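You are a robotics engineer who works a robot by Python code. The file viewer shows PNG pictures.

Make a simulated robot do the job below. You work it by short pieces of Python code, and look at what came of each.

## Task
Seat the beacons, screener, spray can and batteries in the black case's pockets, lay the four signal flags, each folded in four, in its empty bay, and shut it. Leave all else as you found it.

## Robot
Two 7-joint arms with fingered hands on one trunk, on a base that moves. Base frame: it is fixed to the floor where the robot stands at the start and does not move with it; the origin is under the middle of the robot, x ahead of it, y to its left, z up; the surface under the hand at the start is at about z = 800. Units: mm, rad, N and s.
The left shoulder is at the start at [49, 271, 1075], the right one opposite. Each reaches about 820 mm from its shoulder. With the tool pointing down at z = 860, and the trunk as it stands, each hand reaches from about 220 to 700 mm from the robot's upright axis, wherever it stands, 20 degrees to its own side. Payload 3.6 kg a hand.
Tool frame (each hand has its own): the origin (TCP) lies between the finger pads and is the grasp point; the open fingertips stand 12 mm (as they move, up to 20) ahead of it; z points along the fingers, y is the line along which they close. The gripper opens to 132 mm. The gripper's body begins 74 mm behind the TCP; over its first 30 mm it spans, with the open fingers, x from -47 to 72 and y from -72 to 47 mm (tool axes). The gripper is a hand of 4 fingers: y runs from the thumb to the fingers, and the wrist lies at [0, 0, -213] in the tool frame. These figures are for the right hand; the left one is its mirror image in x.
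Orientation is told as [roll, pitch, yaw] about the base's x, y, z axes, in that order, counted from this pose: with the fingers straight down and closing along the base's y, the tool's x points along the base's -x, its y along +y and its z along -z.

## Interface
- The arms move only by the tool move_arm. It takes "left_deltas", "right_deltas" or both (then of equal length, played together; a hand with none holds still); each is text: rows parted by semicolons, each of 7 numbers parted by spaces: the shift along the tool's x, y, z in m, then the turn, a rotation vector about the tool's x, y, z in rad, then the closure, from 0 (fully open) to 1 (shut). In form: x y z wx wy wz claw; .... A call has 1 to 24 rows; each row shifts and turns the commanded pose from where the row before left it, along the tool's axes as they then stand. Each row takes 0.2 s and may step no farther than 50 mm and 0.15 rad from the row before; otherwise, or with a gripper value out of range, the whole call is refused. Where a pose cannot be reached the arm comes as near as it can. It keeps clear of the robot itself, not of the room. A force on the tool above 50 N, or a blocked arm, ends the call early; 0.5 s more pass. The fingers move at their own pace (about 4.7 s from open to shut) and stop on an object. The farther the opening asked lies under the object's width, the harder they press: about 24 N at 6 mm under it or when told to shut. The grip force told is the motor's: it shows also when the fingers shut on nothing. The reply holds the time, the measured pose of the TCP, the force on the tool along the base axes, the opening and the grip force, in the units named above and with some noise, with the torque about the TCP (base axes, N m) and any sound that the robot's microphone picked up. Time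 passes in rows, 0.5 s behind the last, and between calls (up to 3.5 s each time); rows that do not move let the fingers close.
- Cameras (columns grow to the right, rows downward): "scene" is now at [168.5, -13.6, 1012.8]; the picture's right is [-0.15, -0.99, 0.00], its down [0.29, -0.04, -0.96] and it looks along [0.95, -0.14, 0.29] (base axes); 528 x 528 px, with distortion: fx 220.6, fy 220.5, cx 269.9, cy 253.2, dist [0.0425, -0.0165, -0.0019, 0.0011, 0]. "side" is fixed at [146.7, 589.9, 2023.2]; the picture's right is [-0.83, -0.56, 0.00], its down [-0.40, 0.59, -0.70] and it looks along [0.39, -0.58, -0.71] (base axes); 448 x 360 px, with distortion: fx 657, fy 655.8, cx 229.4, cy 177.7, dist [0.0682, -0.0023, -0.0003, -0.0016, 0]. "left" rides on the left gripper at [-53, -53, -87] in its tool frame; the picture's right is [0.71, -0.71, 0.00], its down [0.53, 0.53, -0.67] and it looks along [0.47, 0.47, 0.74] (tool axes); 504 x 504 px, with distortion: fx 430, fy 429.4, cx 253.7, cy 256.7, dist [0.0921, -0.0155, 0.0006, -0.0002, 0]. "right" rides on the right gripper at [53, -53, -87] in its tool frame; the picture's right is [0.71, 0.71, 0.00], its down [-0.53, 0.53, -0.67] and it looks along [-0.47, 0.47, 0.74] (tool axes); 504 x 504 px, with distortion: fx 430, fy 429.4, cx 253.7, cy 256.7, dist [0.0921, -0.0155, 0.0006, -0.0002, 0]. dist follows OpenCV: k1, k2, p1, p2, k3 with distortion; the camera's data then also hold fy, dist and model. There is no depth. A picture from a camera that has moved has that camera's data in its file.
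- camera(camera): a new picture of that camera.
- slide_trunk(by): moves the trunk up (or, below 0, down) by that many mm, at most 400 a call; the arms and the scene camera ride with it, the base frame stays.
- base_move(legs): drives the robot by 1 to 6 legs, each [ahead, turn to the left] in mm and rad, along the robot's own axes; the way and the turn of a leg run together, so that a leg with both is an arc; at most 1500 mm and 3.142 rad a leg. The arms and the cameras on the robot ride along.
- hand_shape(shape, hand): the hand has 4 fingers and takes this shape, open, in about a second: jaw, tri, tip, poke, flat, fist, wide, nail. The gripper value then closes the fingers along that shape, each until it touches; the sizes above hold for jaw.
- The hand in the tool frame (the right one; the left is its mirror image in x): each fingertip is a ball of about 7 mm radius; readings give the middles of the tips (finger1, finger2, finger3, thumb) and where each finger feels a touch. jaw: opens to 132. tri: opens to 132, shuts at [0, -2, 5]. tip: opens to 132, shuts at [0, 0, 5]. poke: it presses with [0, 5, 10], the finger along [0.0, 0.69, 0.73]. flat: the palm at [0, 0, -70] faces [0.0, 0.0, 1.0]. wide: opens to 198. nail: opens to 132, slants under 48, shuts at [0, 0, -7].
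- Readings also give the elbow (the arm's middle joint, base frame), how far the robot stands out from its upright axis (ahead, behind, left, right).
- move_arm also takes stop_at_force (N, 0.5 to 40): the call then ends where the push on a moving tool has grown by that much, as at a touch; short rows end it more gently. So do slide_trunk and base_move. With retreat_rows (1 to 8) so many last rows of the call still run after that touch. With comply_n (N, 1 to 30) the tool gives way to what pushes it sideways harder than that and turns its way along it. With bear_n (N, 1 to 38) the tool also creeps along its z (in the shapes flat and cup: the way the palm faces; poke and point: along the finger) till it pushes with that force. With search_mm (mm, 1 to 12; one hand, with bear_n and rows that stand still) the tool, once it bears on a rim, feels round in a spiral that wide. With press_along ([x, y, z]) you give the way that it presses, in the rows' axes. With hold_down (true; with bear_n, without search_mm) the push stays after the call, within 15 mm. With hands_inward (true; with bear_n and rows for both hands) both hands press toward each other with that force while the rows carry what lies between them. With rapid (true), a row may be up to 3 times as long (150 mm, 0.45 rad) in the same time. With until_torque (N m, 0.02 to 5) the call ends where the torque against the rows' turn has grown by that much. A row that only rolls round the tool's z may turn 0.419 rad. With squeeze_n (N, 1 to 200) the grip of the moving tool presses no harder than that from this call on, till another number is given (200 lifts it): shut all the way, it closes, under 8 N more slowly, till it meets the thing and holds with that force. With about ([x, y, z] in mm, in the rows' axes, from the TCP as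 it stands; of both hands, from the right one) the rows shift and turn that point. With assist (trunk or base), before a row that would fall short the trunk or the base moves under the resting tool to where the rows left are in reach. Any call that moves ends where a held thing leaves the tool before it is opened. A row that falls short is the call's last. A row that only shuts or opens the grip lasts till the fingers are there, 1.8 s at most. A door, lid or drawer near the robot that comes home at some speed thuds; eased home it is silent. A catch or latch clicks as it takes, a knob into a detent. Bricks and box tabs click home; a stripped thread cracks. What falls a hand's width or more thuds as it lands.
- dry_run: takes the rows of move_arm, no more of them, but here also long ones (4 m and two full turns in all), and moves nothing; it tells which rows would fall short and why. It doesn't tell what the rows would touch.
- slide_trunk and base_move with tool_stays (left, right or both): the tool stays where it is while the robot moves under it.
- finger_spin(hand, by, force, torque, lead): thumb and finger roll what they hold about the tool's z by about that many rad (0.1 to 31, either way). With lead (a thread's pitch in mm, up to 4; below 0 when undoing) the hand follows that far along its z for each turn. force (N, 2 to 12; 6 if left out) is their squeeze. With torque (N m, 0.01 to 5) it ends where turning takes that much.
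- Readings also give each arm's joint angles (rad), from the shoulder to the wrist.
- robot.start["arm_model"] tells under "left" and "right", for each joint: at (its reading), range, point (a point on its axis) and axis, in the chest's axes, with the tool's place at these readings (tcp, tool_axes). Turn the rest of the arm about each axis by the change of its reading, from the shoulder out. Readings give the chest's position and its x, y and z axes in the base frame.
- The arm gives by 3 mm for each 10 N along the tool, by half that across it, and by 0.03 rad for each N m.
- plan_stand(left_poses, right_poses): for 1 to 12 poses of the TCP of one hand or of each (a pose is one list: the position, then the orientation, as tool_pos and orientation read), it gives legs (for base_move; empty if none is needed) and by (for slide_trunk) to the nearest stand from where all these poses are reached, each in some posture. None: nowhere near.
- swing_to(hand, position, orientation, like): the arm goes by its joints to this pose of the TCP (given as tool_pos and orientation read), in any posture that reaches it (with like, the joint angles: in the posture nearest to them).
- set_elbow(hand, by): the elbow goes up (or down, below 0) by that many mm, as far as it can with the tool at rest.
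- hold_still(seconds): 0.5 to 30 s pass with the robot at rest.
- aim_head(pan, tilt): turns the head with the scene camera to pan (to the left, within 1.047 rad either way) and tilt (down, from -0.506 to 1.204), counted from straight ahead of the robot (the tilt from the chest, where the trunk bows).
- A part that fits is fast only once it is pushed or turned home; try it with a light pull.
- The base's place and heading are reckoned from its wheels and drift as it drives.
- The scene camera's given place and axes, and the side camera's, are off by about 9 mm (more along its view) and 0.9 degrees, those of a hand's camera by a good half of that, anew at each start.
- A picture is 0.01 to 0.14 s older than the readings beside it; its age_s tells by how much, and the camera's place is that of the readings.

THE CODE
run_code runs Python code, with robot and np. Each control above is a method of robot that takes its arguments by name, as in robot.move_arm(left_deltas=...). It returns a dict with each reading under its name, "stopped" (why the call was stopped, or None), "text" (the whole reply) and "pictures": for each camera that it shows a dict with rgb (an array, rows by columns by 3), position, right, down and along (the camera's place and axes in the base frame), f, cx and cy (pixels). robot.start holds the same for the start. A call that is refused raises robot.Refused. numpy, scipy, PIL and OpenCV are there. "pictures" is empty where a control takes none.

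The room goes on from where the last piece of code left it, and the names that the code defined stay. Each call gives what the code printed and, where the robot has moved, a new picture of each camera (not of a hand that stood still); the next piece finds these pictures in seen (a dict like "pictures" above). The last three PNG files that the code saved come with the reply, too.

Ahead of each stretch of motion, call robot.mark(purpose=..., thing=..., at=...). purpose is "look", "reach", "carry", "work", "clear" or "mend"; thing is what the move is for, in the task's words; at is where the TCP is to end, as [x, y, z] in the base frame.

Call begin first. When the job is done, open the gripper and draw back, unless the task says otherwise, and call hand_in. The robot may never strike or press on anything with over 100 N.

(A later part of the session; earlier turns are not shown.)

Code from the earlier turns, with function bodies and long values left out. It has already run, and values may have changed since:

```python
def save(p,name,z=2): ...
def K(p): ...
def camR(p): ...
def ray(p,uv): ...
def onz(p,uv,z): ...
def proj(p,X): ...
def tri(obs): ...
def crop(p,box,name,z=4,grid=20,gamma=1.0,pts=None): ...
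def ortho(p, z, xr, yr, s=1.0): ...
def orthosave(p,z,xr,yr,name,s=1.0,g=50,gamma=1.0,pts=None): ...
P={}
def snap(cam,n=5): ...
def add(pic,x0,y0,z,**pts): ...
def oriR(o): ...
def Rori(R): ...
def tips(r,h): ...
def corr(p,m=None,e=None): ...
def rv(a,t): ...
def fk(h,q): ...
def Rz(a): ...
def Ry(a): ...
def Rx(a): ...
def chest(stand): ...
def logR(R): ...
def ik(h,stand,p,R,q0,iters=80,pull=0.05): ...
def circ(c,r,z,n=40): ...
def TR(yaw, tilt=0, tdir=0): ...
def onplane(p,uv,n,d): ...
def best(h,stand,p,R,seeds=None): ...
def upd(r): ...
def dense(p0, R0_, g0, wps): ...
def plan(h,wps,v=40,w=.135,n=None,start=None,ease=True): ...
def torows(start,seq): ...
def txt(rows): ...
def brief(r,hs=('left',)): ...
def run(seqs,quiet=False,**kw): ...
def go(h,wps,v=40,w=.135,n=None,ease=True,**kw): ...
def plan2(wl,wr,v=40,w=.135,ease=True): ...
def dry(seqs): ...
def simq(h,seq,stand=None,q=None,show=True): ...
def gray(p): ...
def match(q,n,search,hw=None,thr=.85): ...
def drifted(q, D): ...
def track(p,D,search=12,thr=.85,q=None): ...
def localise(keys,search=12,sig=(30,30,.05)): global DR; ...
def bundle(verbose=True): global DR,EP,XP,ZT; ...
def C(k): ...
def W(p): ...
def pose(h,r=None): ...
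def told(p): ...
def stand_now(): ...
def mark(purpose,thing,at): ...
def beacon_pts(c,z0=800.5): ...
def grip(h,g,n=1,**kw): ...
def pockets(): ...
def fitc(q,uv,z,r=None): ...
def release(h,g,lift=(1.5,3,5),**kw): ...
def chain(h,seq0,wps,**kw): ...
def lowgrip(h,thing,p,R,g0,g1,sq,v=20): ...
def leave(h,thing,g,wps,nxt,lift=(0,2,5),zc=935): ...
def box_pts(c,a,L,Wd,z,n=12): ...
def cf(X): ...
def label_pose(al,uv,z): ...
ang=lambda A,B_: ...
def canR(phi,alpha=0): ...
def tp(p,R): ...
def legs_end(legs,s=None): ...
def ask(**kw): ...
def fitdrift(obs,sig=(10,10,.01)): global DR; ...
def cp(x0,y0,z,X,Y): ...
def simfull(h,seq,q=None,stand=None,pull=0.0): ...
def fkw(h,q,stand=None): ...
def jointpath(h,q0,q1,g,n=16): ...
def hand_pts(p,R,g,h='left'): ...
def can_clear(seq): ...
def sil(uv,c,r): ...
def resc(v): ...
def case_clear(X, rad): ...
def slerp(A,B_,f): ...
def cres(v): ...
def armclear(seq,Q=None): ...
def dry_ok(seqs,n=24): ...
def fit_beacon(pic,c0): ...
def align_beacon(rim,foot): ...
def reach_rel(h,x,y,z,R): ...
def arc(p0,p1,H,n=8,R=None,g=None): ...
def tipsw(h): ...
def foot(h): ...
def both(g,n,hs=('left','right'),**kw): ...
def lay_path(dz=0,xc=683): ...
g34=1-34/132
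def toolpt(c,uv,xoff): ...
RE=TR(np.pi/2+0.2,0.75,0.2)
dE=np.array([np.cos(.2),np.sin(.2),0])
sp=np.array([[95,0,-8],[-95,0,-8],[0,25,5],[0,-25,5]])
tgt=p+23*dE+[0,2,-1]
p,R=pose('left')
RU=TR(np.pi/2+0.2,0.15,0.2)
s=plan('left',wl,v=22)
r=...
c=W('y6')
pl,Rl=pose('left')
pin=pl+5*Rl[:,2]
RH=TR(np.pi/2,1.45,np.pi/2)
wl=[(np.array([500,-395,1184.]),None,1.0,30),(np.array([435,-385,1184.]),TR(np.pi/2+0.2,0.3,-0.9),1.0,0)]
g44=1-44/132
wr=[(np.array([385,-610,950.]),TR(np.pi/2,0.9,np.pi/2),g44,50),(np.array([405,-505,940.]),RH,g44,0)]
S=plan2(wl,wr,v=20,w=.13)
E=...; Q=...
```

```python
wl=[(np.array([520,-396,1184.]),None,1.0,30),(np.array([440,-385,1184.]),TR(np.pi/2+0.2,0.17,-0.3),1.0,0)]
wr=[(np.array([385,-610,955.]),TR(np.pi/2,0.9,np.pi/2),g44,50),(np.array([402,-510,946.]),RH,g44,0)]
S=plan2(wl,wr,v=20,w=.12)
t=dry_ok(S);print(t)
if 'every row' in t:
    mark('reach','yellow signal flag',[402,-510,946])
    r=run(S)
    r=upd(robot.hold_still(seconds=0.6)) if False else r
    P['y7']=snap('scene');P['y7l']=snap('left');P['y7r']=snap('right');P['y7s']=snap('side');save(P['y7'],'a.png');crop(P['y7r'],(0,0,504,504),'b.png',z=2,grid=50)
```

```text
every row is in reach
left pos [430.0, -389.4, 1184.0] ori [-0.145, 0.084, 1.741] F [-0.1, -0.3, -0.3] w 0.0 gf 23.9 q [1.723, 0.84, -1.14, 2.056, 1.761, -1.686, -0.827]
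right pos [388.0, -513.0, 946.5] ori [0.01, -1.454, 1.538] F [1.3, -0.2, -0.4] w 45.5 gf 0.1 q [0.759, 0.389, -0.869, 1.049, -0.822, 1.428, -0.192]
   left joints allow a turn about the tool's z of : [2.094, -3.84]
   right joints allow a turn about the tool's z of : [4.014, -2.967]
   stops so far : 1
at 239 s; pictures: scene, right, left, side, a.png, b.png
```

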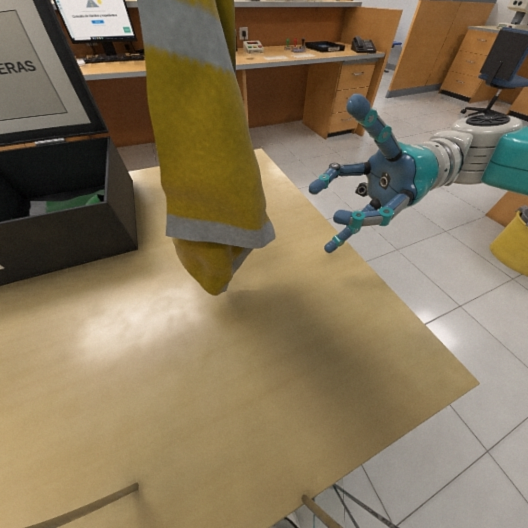

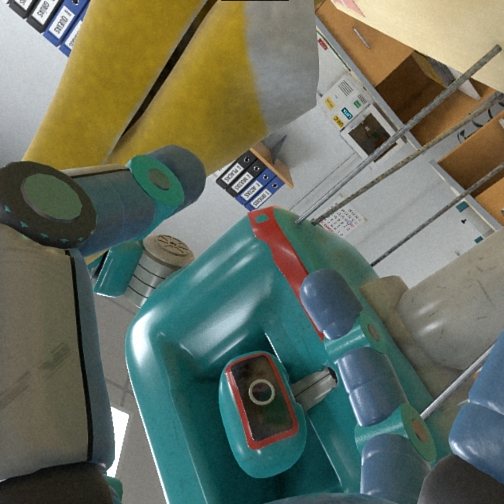

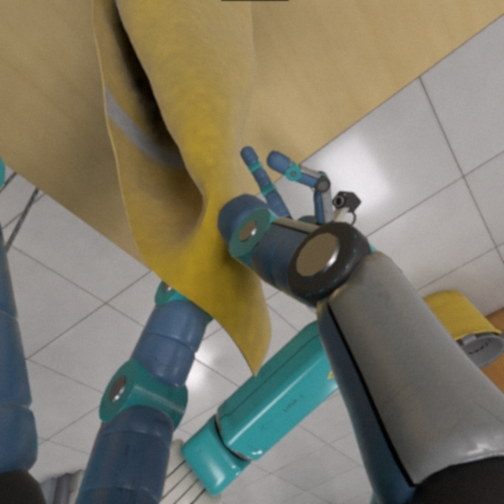

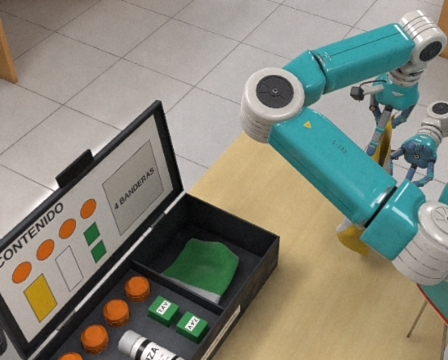

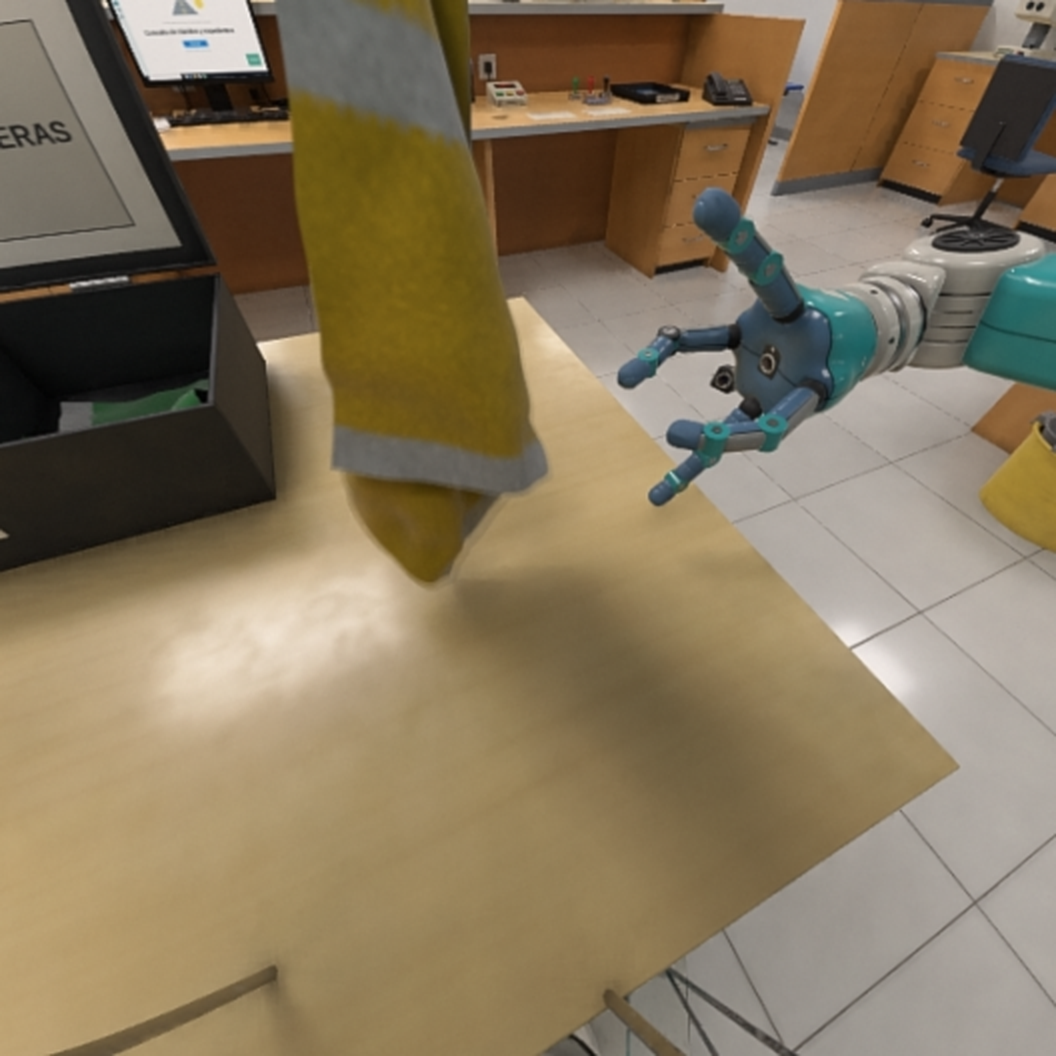

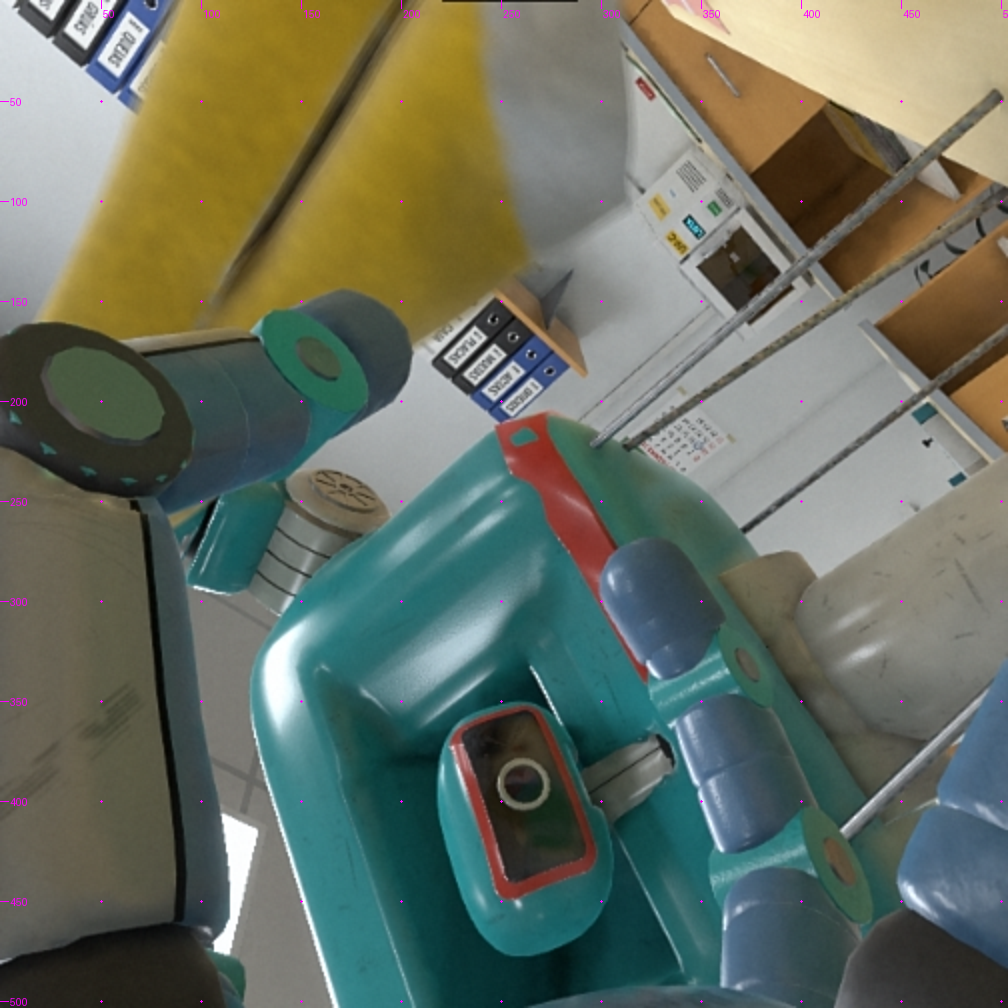

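```python
P['y8']=snap('scene',3);P['y8r']=snap('right',3);P['y8l']=snap('left',3)
crop(P['y8'],(150,140,370,310),'a.png',z=5,grid=20);crop(P['y8r'],(0,0,400,300),'b.png',z=2.5,grid=50) if False else crop(P['y8r'],(0,0,360,300),'b.png',z=3,grid=50)
```

```text
at 239 s; pictures: a.png, b.png
```

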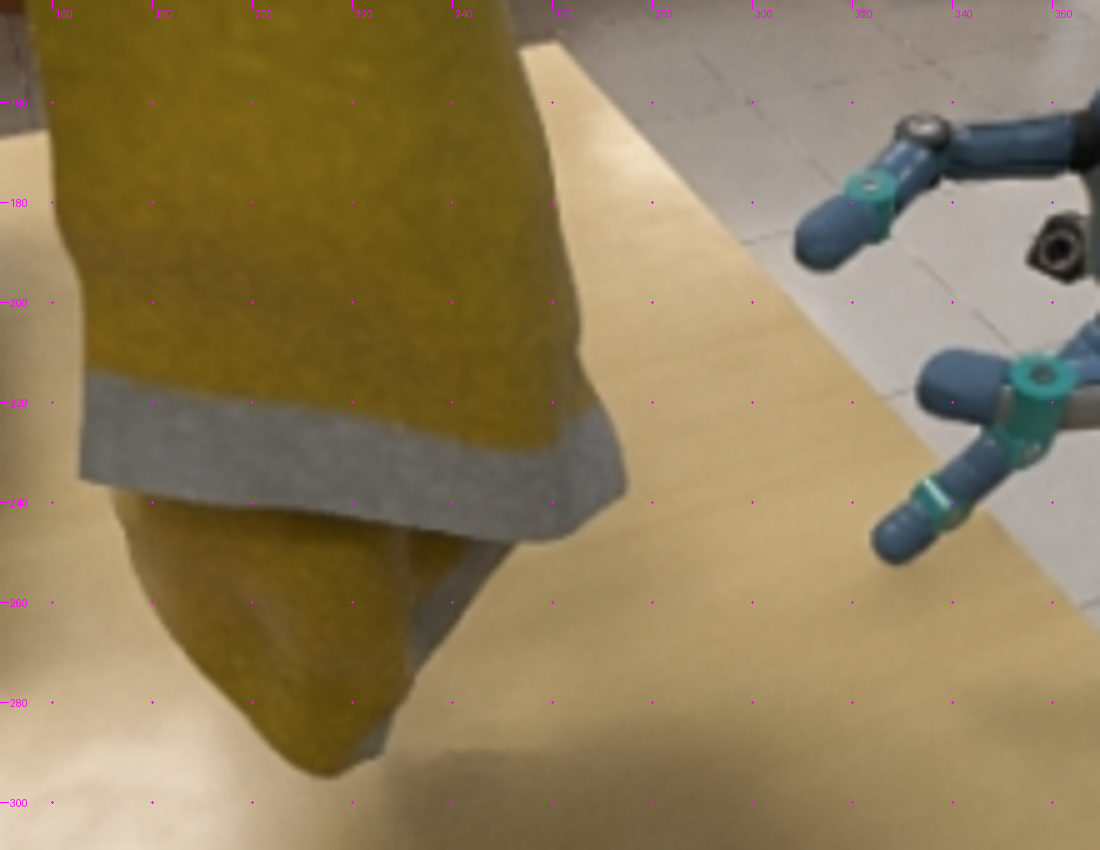

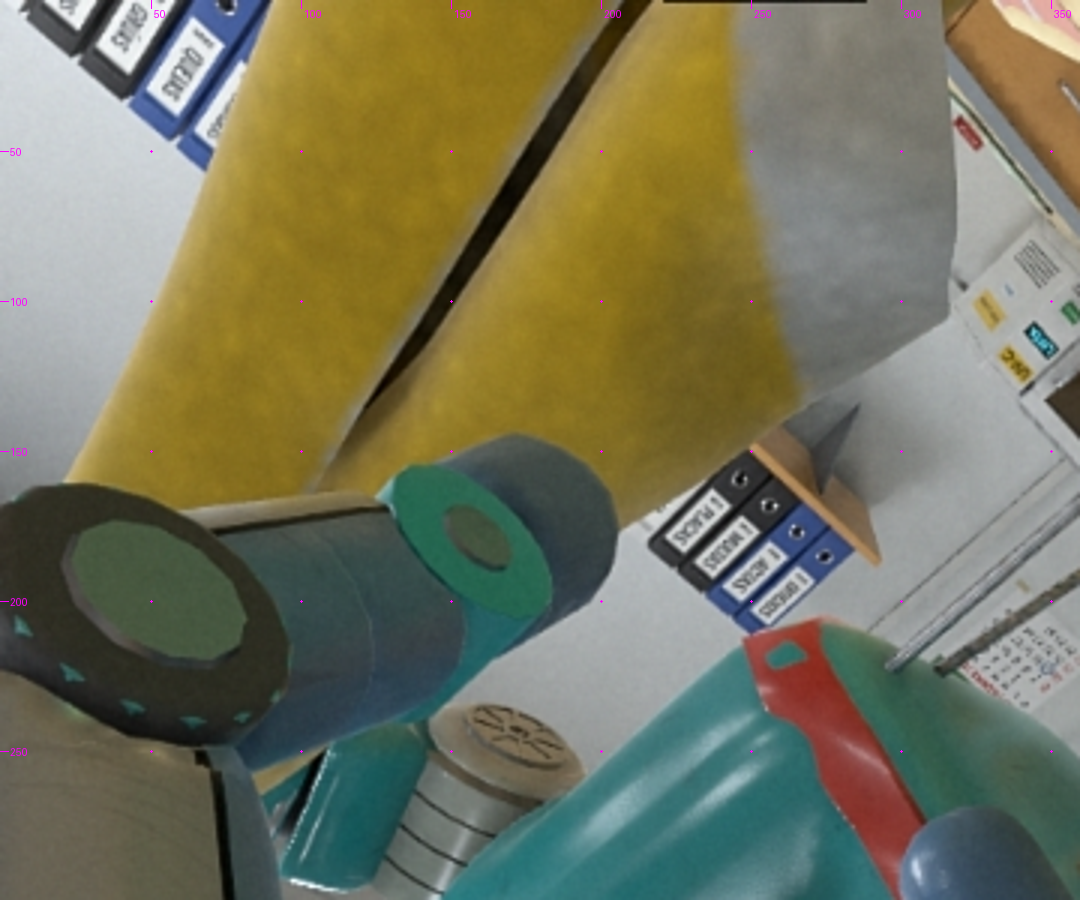

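```python
c=W('y8');pl,Rl=pose('left');pin=pl+5*Rl[:,2]
o=np.array(c['position']);d=ray(c,(166,235))[0]
print([((o+t*d).round(0),round(np.linalg.norm(o+t*d-pin))) for t in (260,280,300,320,340)])
print('fold',tri([(c,(261,247)),(W('y8r'),(315,105))]))
wl=[(np.array([432,-381,1184.]),Rz(1.45)@TR(np.pi/2+0.2,0.1,-1.6),1.0,0),(np.array([424,-376,1184.]),TR(np.pi/2+0.2+2.8,0.08,-0.6),1.0,0)]
s=plan('left',wl,v=20,w=.13)
Q,E,PT=simfull('left',s);t=dry_ok({'left':s});print(len(s),t,Q[-1].round(2),E.max())
if 'every row' in t:
    mark('work','yellow signal flag',wl[-1][0])
    r=run({'left':s})
```

```text
[(array([ 414., -320.,  942.]), 247), (array([ 429., -317.,  930.]), 259), (array([ 444., -314.,  917.]), 272), (array([ 459., -310.,  904.]), 286), (array([ 474., -307.,  891.]), 300)]
fold (array([ 384.674, -416.181,  915.95 ]), [np.float64(1.5543936597073054), np.float64(1.5543936597072836)])
23 every row is in reach [ 1.91  0.93 -1.36  2.08  1.94 -1.47  1.91] 7.762321429760597e-06
left pos [415.4, -380.4, 1183.5] ori [0.075, -0.031, -1.74] F [-0.2, -0.5, -0.6] w 0.0 gf 23.8 q [1.892, 0.916, -1.347, 2.072, 1.929, -1.485, 1.911]
   left joints allow a turn about the tool's z of : [5.061, -1.92]
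   stops so far : 1
at 244 s; pictures: scene, left, side
```

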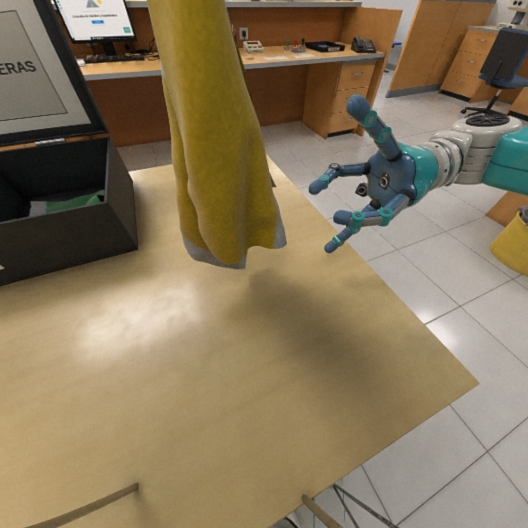

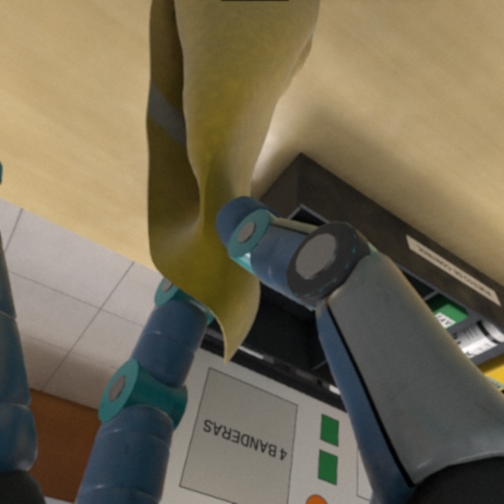

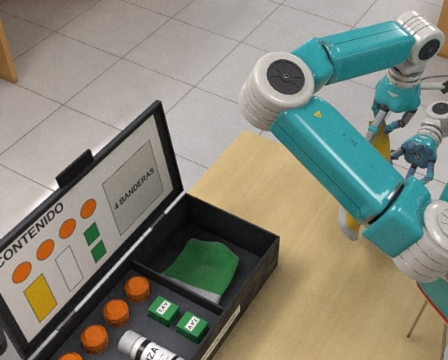

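```python
P['y9']=snap('scene',3);P['y9r']=snap('right',3);P['y9l']=snap('left',3)
crop(P['y9'],(130,60,380,330),'a.png',z=4,grid=20);crop(P['y9r'],(0,0,504,504),'b.png',z=2,grid=50);crop(P['y9l'],(0,0,504,504),'c.png',z=2,grid=50)
```

```text
at 245 s; pictures: a.png, b.png, c.png
```

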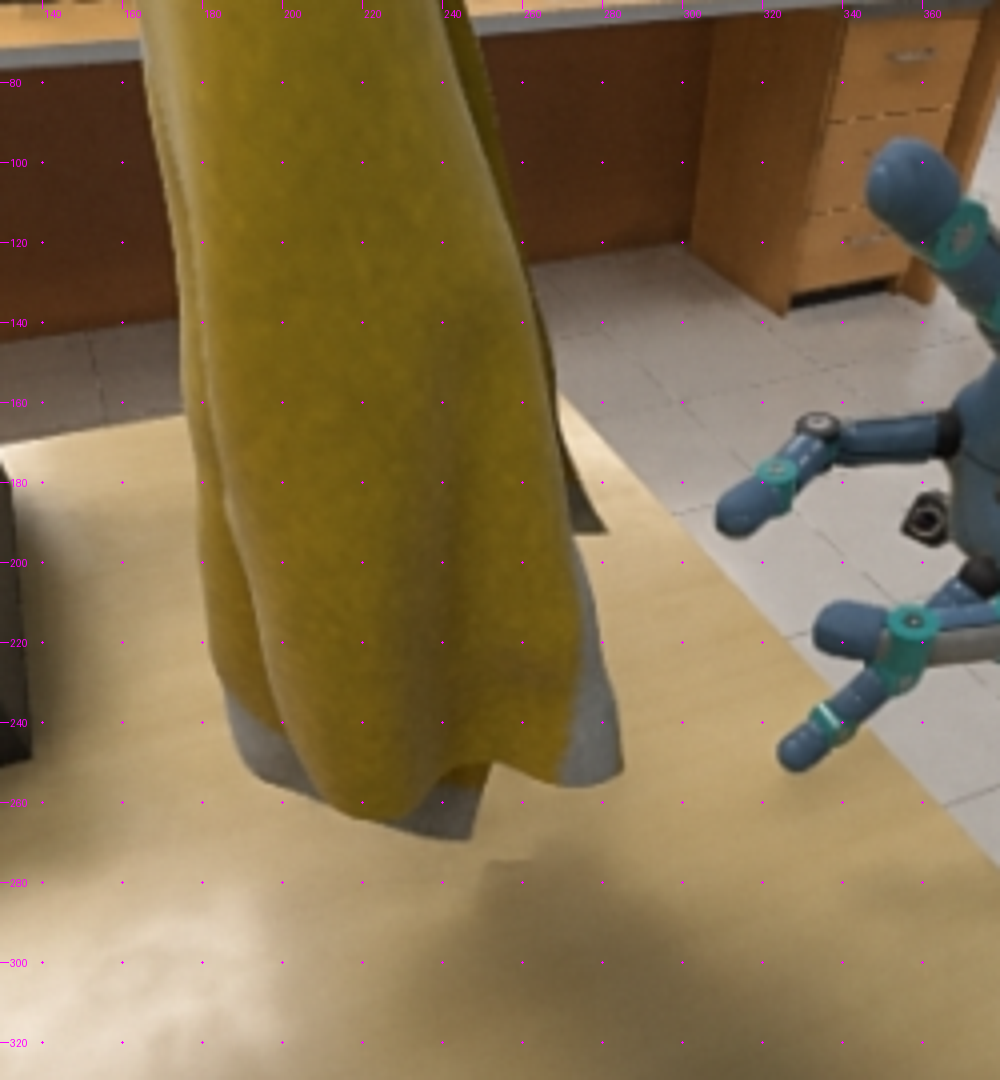

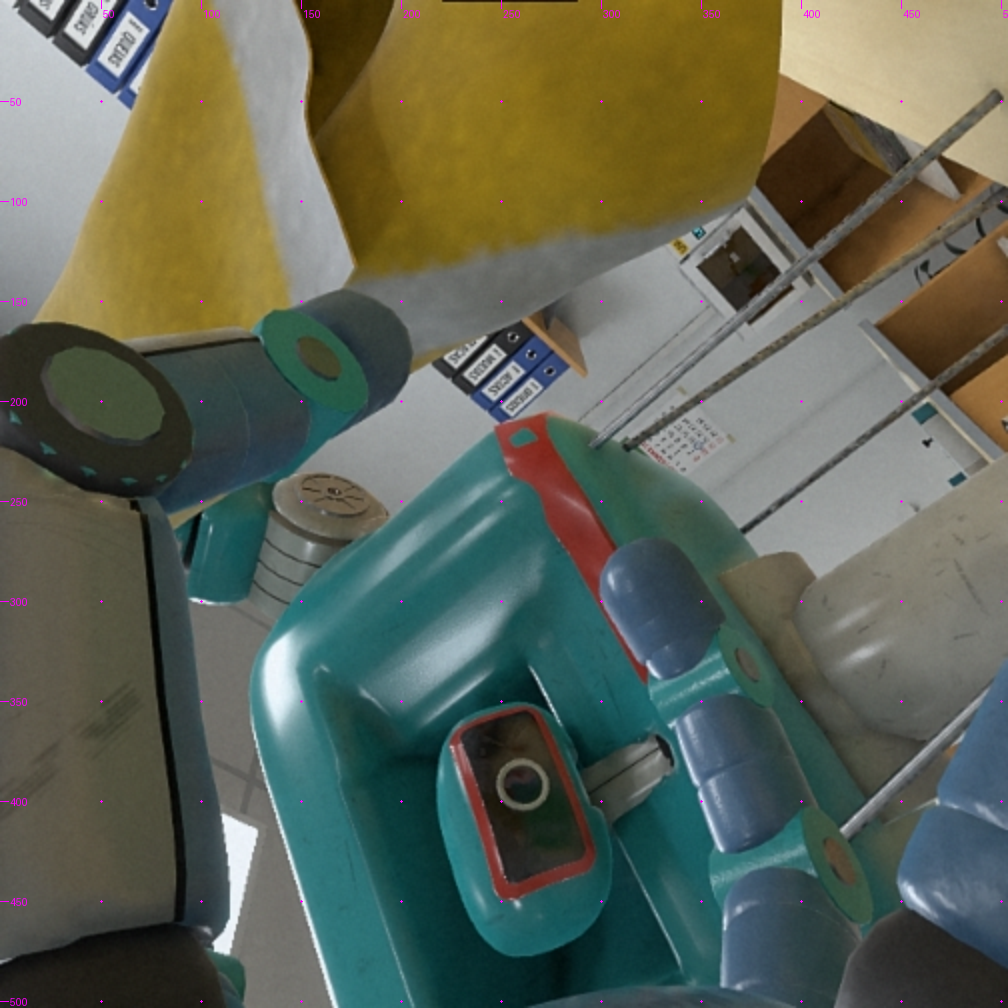

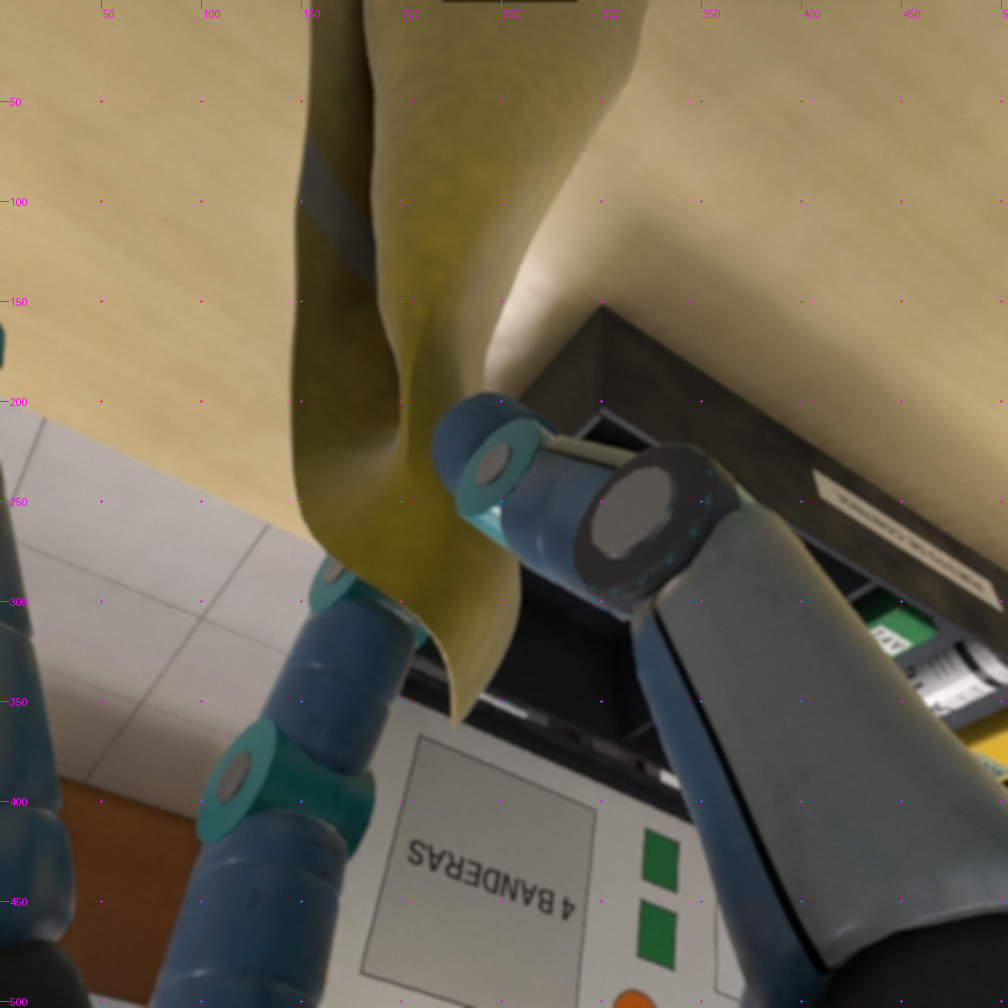

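```python
c=W('y9');cr=W('y9r');pl,Rl=pose('left');pin=pl+5*Rl[:,2]
B,e=tri([(c,(281,192.5)),(cr,(177,133))]);print('B',B.round(1),e,np.linalg.norm(B-pin))
print('fold',tri([(c,(285,252)),(cr,(376,95))]))
# bottom edge of the B panel assumed near level; edge A-B
for uv in [(166,100),(154,60),(152,25),(148,0)]:
    print('bottom',uv,[onz(cr,uv,z).round(0) for z in (B[2]-5,B[2],B[2]+5)])
for uv in [(143,147),(125,75),(105,0)]:
    print('stripe top',uv,[onz(cr,uv,z).round(0) for z in (B[2]+18,B[2]+23,B[2]+28)])
for uv in [(272,172),(267,150),(262,125),(255,90),(247,65)]:
    print('edge',uv,[onplane(c,uv,[1,0,0],x).round(0) for x in (B[0]-10,B[0],B[0]+10)])
for uv in [(275,200),(270,170),(262,130),(245,85)]:
    print('foldline',uv,[onplane(c,uv,[1,0,0],x).round(0) for x in (390,405,420)])
```

```text
B [ 428.7 -457.2  953.6] [np.float64(1.4817009297202068), np.float64(1.4817009297203374)] 239.03866595161068
fold (array([ 383.678, -448.427,  895.965]), [np.float64(1.7316919434459284), np.float64(1.7316919434458378)])
bottom (166, 100) [array([ 436., -448.,  949.]), array([ 434., -431.,  954.]), array([ 432., -414.,  959.])]
bottom (154, 60) [array([ 445., -417.,  949.]), array([ 444., -397.,  954.]), array([ 442., -377.,  959.])]
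bottom (152, 25) [array([ 451., -370.,  949.]), array([ 451., -345.,  954.]), array([ 450., -320.,  959.])]
bottom (148, 0) [array([ 458., -330.,  949.]), array([ 459., -301.,  954.]), array([ 459., -272.,  959.])]
stripe top (143, 147) [array([ 431., -440.,  972.]), array([ 429., -428.,  977.]), array([ 427., -417.,  982.])]
stripe top (125, 75) [array([ 448., -384.,  972.]), array([ 448., -368.,  977.]), array([ 447., -353.,  982.])]
stripe top (105, 0) [array([ 476., -299.,  972.]), array([ 477., -277.,  977.]), array([ 479., -255.,  982.])]
edge (272, 172) [array([ 419., -441.,  990.]), array([ 429., -445.,  984.]), array([ 439., -449.,  978.])]
edge (267, 150) [array([ 419., -435., 1013.]), array([ 429., -439., 1008.]), array([ 439., -443., 1004.])]
edge (262, 125) [array([ 419., -430., 1035.]), array([ 429., -434., 1031.]), array([ 439., -437., 1028.])]
edge (255, 90) [array([ 419., -425., 1060.]), array([ 429., -428., 1058.]), array([ 439., -431., 1055.])]
edge (247, 65) [array([ 419., -419., 1075.]), array([ 429., -422., 1073.]), array([ 439., -425., 1072.])]
foldline (275, 200) [array([ 390., -433.,  976.]), array([ 405., -440.,  965.]), array([ 420., -446.,  953.])]
foldline (270, 170) [array([ 390., -427., 1009.]), array([ 405., -433., 1001.]), array([ 420., -439.,  992.])]
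foldline (262, 130) [array([ 390., -420., 1042.]), array([ 405., -426., 1037.]), array([ 420., -431., 1031.])]
foldline (245, 85) [array([ 390., -409., 1070.]), array([ 405., -413., 1067.]), array([ 420., -417., 1063.])]
at 245 s; pictures: none, as the robot has not moved
```

```python
def shifted(c,d):
    c=dict(c);c['position']=np.array(c['position'])-d;return c
pin6=np.array([571.0,-400.5,1161.]);pin8=np.array([440.7,-385.2,1179.])
for u6,u8,nm in [((174.5,185.5),(166,235),'B'),((252.5,186.5),(275,237),'fold'),((216,238),(215,295),'low')]:
    X,e=tri([(shifted(W('y6'),pin6),u6),(shifted(W('y8'),pin8),u8)]);print(nm,X.round(0),np.round(e,1),np.linalg.norm(X).round(0),(Rz(2.8)@X+pin).round(0))
o=np.array(c['position']);d=ray(c,(281,192.5))[0]
for t in (280,290,300,310,320,330): X=o+t*d;print(X.round(0),round(np.linalg.norm(X-pin)),proj(cr,X[None]).round(0),proj(W('y9l'),X[None]).round(0))
P['y9s']=snap('side',6);crop(P['y9s'],(320,100,448,280),'a.png',z=6,grid=20)
```

```text
B [ -20.   67. -242.] [0. 0.] 252.0 [ 421. -446.  936.]
fold [ -67.  -43. -239.] [0.2 0.2] 252.0 [ 502. -358.  940.]
low [ -56.   32. -333.] [4.7 4.7] 339.0 [ 467. -425.  846.]
[ 430. -458.  954.] 239 [[168. 133.]] [[153. -97.]]
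[ 438. -461.  949.] 245 [[159. 110.]] [[144. -90.]]
[ 445. -465.  943.] 252 [[149.  83.]] [[136. -82.]]
[ 453. -468.  938.] 259 [[137.  53.]] [[127. -75.]]
[ 461. -472.  932.] 267 [[124.  17.]] [[120. -69.]]
[ 468. -475.  927.] 274 [[108. -25.]] [[112. -63.]]
at 245 s; pictures: a.png
```

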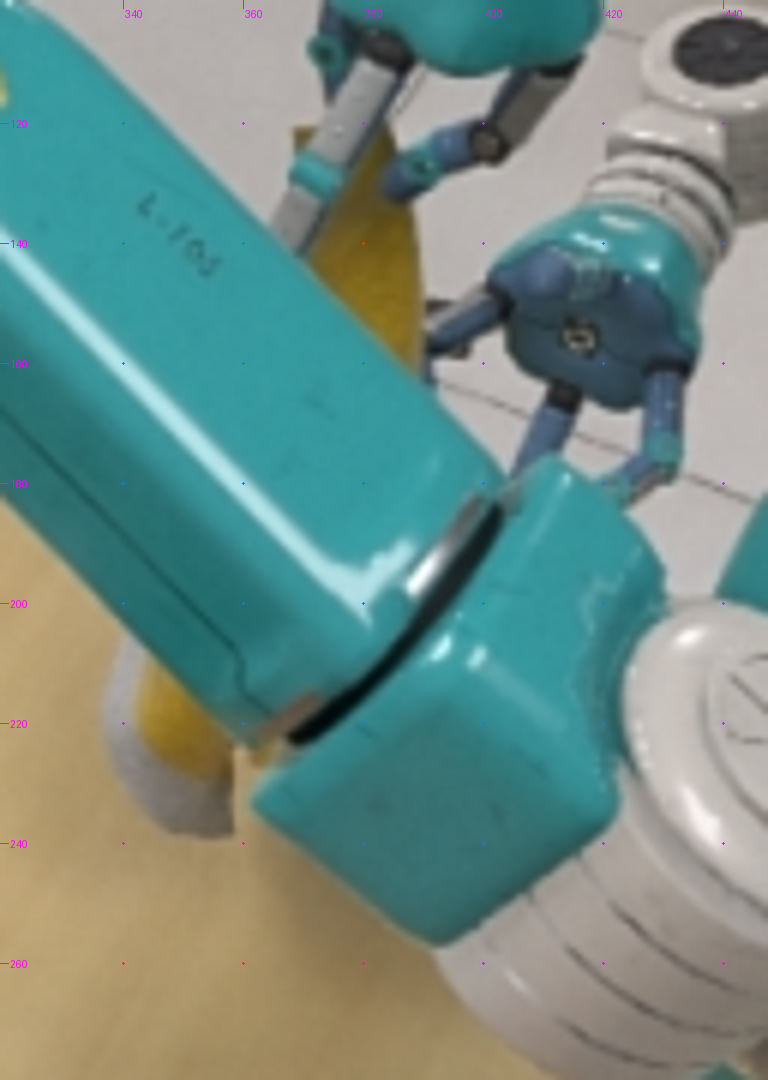

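```python
def linedir(c1,a1,b1,c2,a2,b2):
    n1=np.cross(ray(c1,a1)[0],ray(c1,b1)[0]);n2=np.cross(ray(c2,a2)[0],ray(c2,b2)[0]);d=np.cross(n1,n2);return d/np.linalg.norm(d)
crop(P['y9'],(250,150,310,215),'a.png',z=14,grid=10,gamma=.8);crop(P['y9r'],(90,40,230,190),'b.png',z=6,grid=10)
dh=linedir(c,(281,192.5),(272,192.3),cr,(177,133),(158,75));dh*=np.sign(dh[1]);print('hem',dh.round(2))
de=linedir(c,(281,192.5),(270,170),cr,(177,133),(170,146));de*=np.sign(de[2]);print('edge',de.round(2), 'normal',np.cross(dh,de).round(2), dh@de)
```

```text
hem [-0.54  0.68  0.5 ]
edge [-0.24  0.44  0.87] normal [ 0.37  0.35 -0.07] 0.8584559559410901
at 245 s; pictures: a.png, b.png
```

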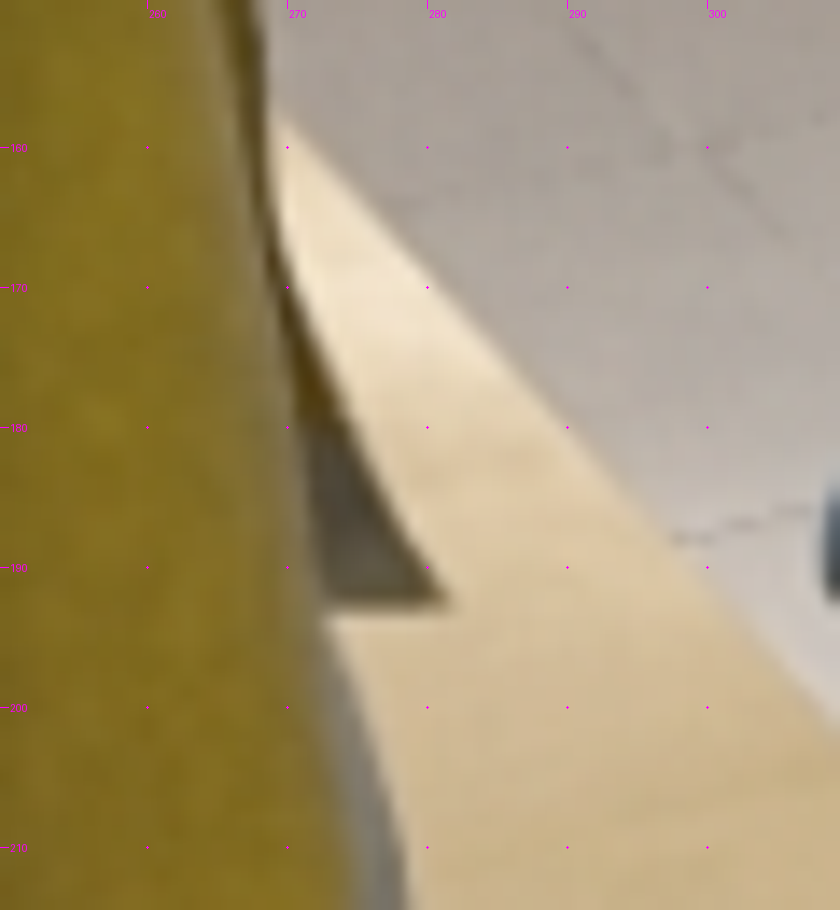

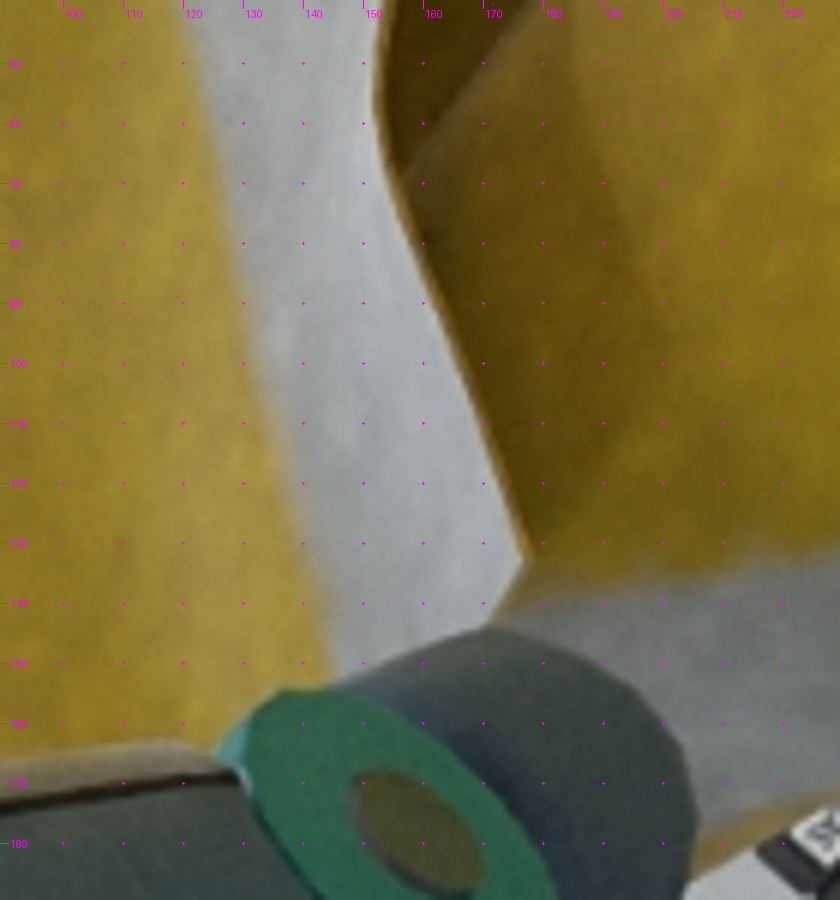

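```python
n2=np.cross(ray(cr,(177,133))[0],ray(cr,(158,75))[0])
de=np.array([-0.17,0.38,0.91]);de/=np.linalg.norm(de)
dh=np.cross(n2,de);dh/=np.linalg.norm(dh);dh*=np.sign(dh[1]);print('hem',dh.round(2))
zt=dh.copy();xt=-de;yt=np.cross(zt,xt);RB=np.c_[xt,yt,zt];print(RB.round(2))
pinB=B+24*de+22*dh;print(pinB.round(0))
g32=1-32/132
tB=pinB-5*zt-5*yt
wr=[(tB-42*zt,RB,g32,0)]
s=plan('right',wr,v=14,w=.1);s2=chain('right',s,[(tB,RB,g32,0)])
Q,E,PT=simfull('right',s2);t=dry_ok({'right':s2});print(len(s),t,Q[-1].round(2),E.max(),(tB-42*zt).round(0))
print((tB+sp@RB.T).round(0))
```

```text
hem [ 0.57  0.79 -0.22]
[[ 0.17 -0.8   0.57]
 [-0.38  0.48  0.79]
 [-0.91 -0.35 -0.22]]
[ 437. -431.  970.]
9 every row is in reach [ 0.65  0.53 -1.03  1.75 -1.44  0.39  0.27] 0.00042281960075987837 [ 414. -470.  983.]
[[ 450. -479.  889.]
 [ 418. -407. 1062.]
 [ 421. -421.  963.]
 [ 461. -445.  981.]]
at 245 s; pictures: scene, side
```

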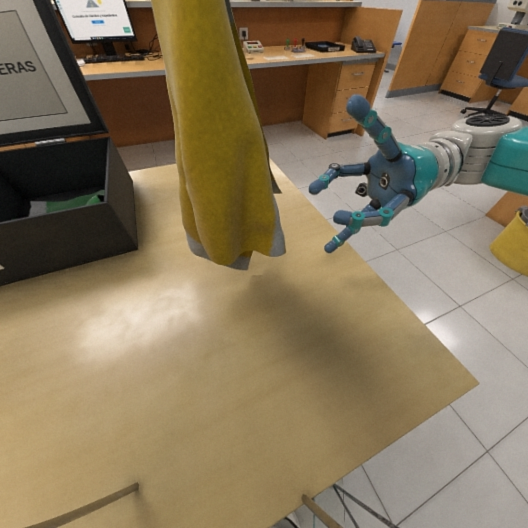

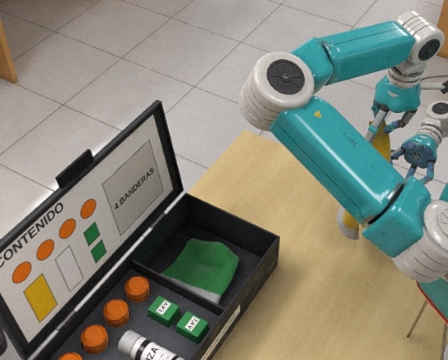

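```python
RB=TR(np.pi/2-0.40,np.pi/2-0.02,np.pi/2-0.40);print(RB.round(2))
g28=1-28/132
dA=np.array([.59,.81,0.])
tB=pinB-5*RB[:,2]-4*RB[:,1]
s=plan('right',[(tB-42*dA,RB,g28,0)],v=14,w=.1)
t=dry_ok({'right':chain('right',s,[(tB,RB,g28,0)])});print(t)
mark('reach','yellow signal flag',tB)
r=run({'right':s})
P['ya']=snap('scene',3);P['yar']=snap('right',3)
crop(P['ya'],(220,70,380,290),'a.png',z=5,grid=20);crop(P['yar'],(0,0,504,504),'b.png',z=2,grid=50);print(tipsw('right').round(0))
```

```text
[[-0.01 -0.92  0.39]
 [-0.02  0.39  0.92]
 [-1.    0.   -0.02]]
every row is in reach
right pos [403.5, -474.1, 971.0] ori [-0.189, -1.548, 1.333] F [1.5, -0.9, -0.5] w 28.3 gf 0.1 q [0.52, 0.45, -0.812, 1.496, -0.89, 0.869, -0.035]
   right joints allow a turn about the tool's z of : [4.363, -3.142]
   stops so far : 1
[[ 411. -482.  876.]
 [ 398. -458.  972.]
 [ 412. -474. 1063.]
 [ 436. -474.  971.]]
at 247 s; pictures: scene, right, side, a.png, b.png
```

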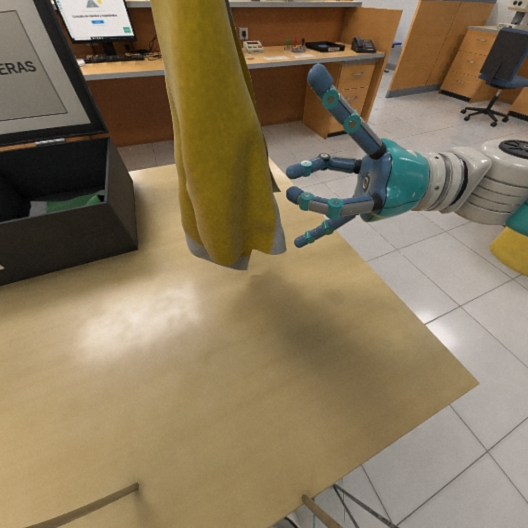

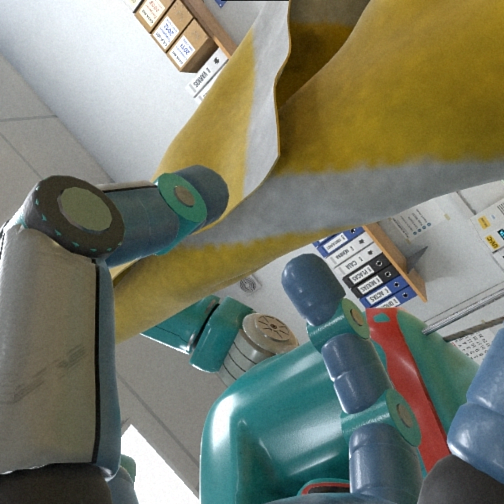

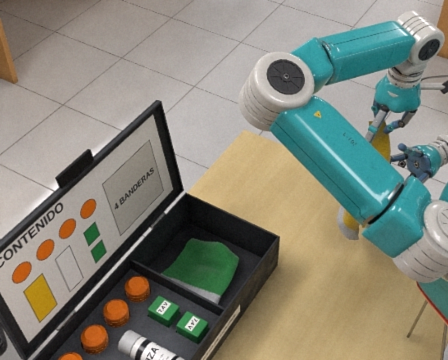

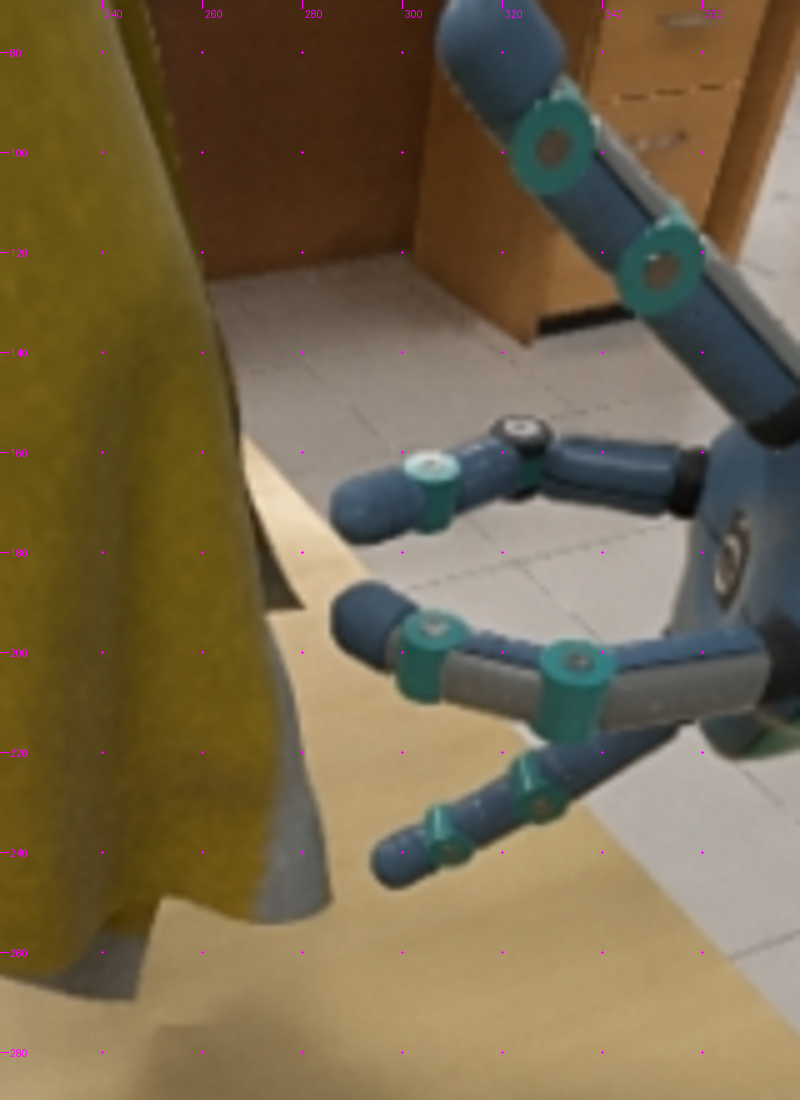

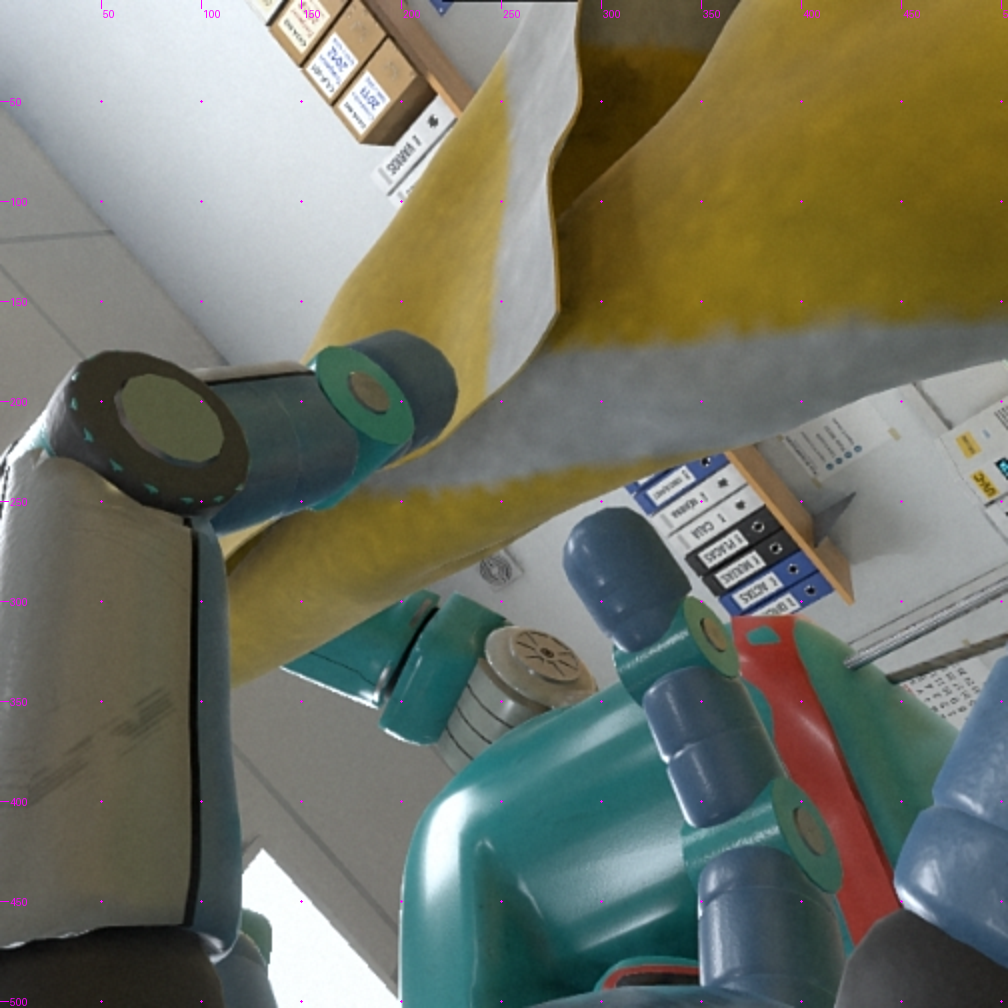

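```python
c2=W('ya');cr2=W('yar')
B2,e=tri([(c2,(280.5,191)),(cr2,(278,157))]);print('B scene+r2',B2.round(1),np.round(e,1))
B3,e=tri([(cr,(177,133)),(cr2,(278,157))]);print('B r+r2',B3.round(1),np.round(e,1))
print('stripe on edge',tri([(c2,(274.5,178.5)),(cr2,(242,198))]))
print('kink',tri([(cr,(153,62)),(cr2,(275,88))]))
n3=np.cross(ray(cr2,(278,157))[0],ray(cr2,(275,95))[0]);d=np.cross(n2,n3);d/=np.linalg.norm(d);print('hem',d*np.sign(d[1]))
print('foldpt',tri([(c2,(285.5,250)),(cr2,(504,175))]))
for uv in [(350,228),(300,244),(400,212)]: print(uv,[onplane(cr2,uv,[0,1,0],y).round(0) for y in(-440,-430,-420)])
for uv in [(350,166),(300,172),(420,160)]: print(uv,[onplane(cr2,uv,[0,1,0],y).round(0) for y in(-440,-430,-420)])
tp_=tipsw('right');print(proj(c2,tp_).round(1),proj(cr2,tp_).round(1))
```

```text
B scene+r2 [ 431.8 -457.6  953.5] [1.6 1.6]
B r+r2 [ 431.  -471.9  947.6] [0.3 0.3]
stripe on edge (array([ 429.135, -447.903,  974.064]), [np.float64(1.1584614142947425), np.float64(1.1584614142946774)])
kink (array([ 446.631, -441.915,  943.61 ]), [np.float64(0.4162098528838624), np.float64(0.4162098528838147)])
hem [ 0.565  0.796 -0.218]
foldpt (array([ 382.798, -444.305,  908.974]), [np.float64(3.736946473391851), np.float64(3.7369464733917988)])
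(350, 228) [array([ 398., -440.,  954.]), array([ 395., -430.,  957.]), array([ 393., -420.,  959.])]
(300, 244) [array([ 403., -440.,  971.]), array([ 401., -430.,  975.]), array([ 399., -420.,  979.])]
(400, 212) [array([ 393., -440.,  939.]), array([ 390., -430.,  940.]), array([ 387., -420.,  942.])]
(350, 166) [array([ 414., -440.,  941.]), array([ 413., -430.,  943.]), array([ 411., -420.,  945.])]
(300, 172) [array([ 423., -440.,  955.]), array([ 422., -430.,  958.]), array([ 421., -420.,  960.])]
(420, 160) [array([ 402., -440.,  925.]), array([ 400., -430.,  926.]), array([ 398., -420.,  926.])]
[[298.9 243.1]
 [294.  194.8]
 [315.7  82. ]
 [292.2 175.2]] [[719.3 -47.8]
 [299.8 278.8]
 [ 79.8 398.8]
 [202.2 198. ]]
at 247 s; pictures: none, as the robot has not moved
```

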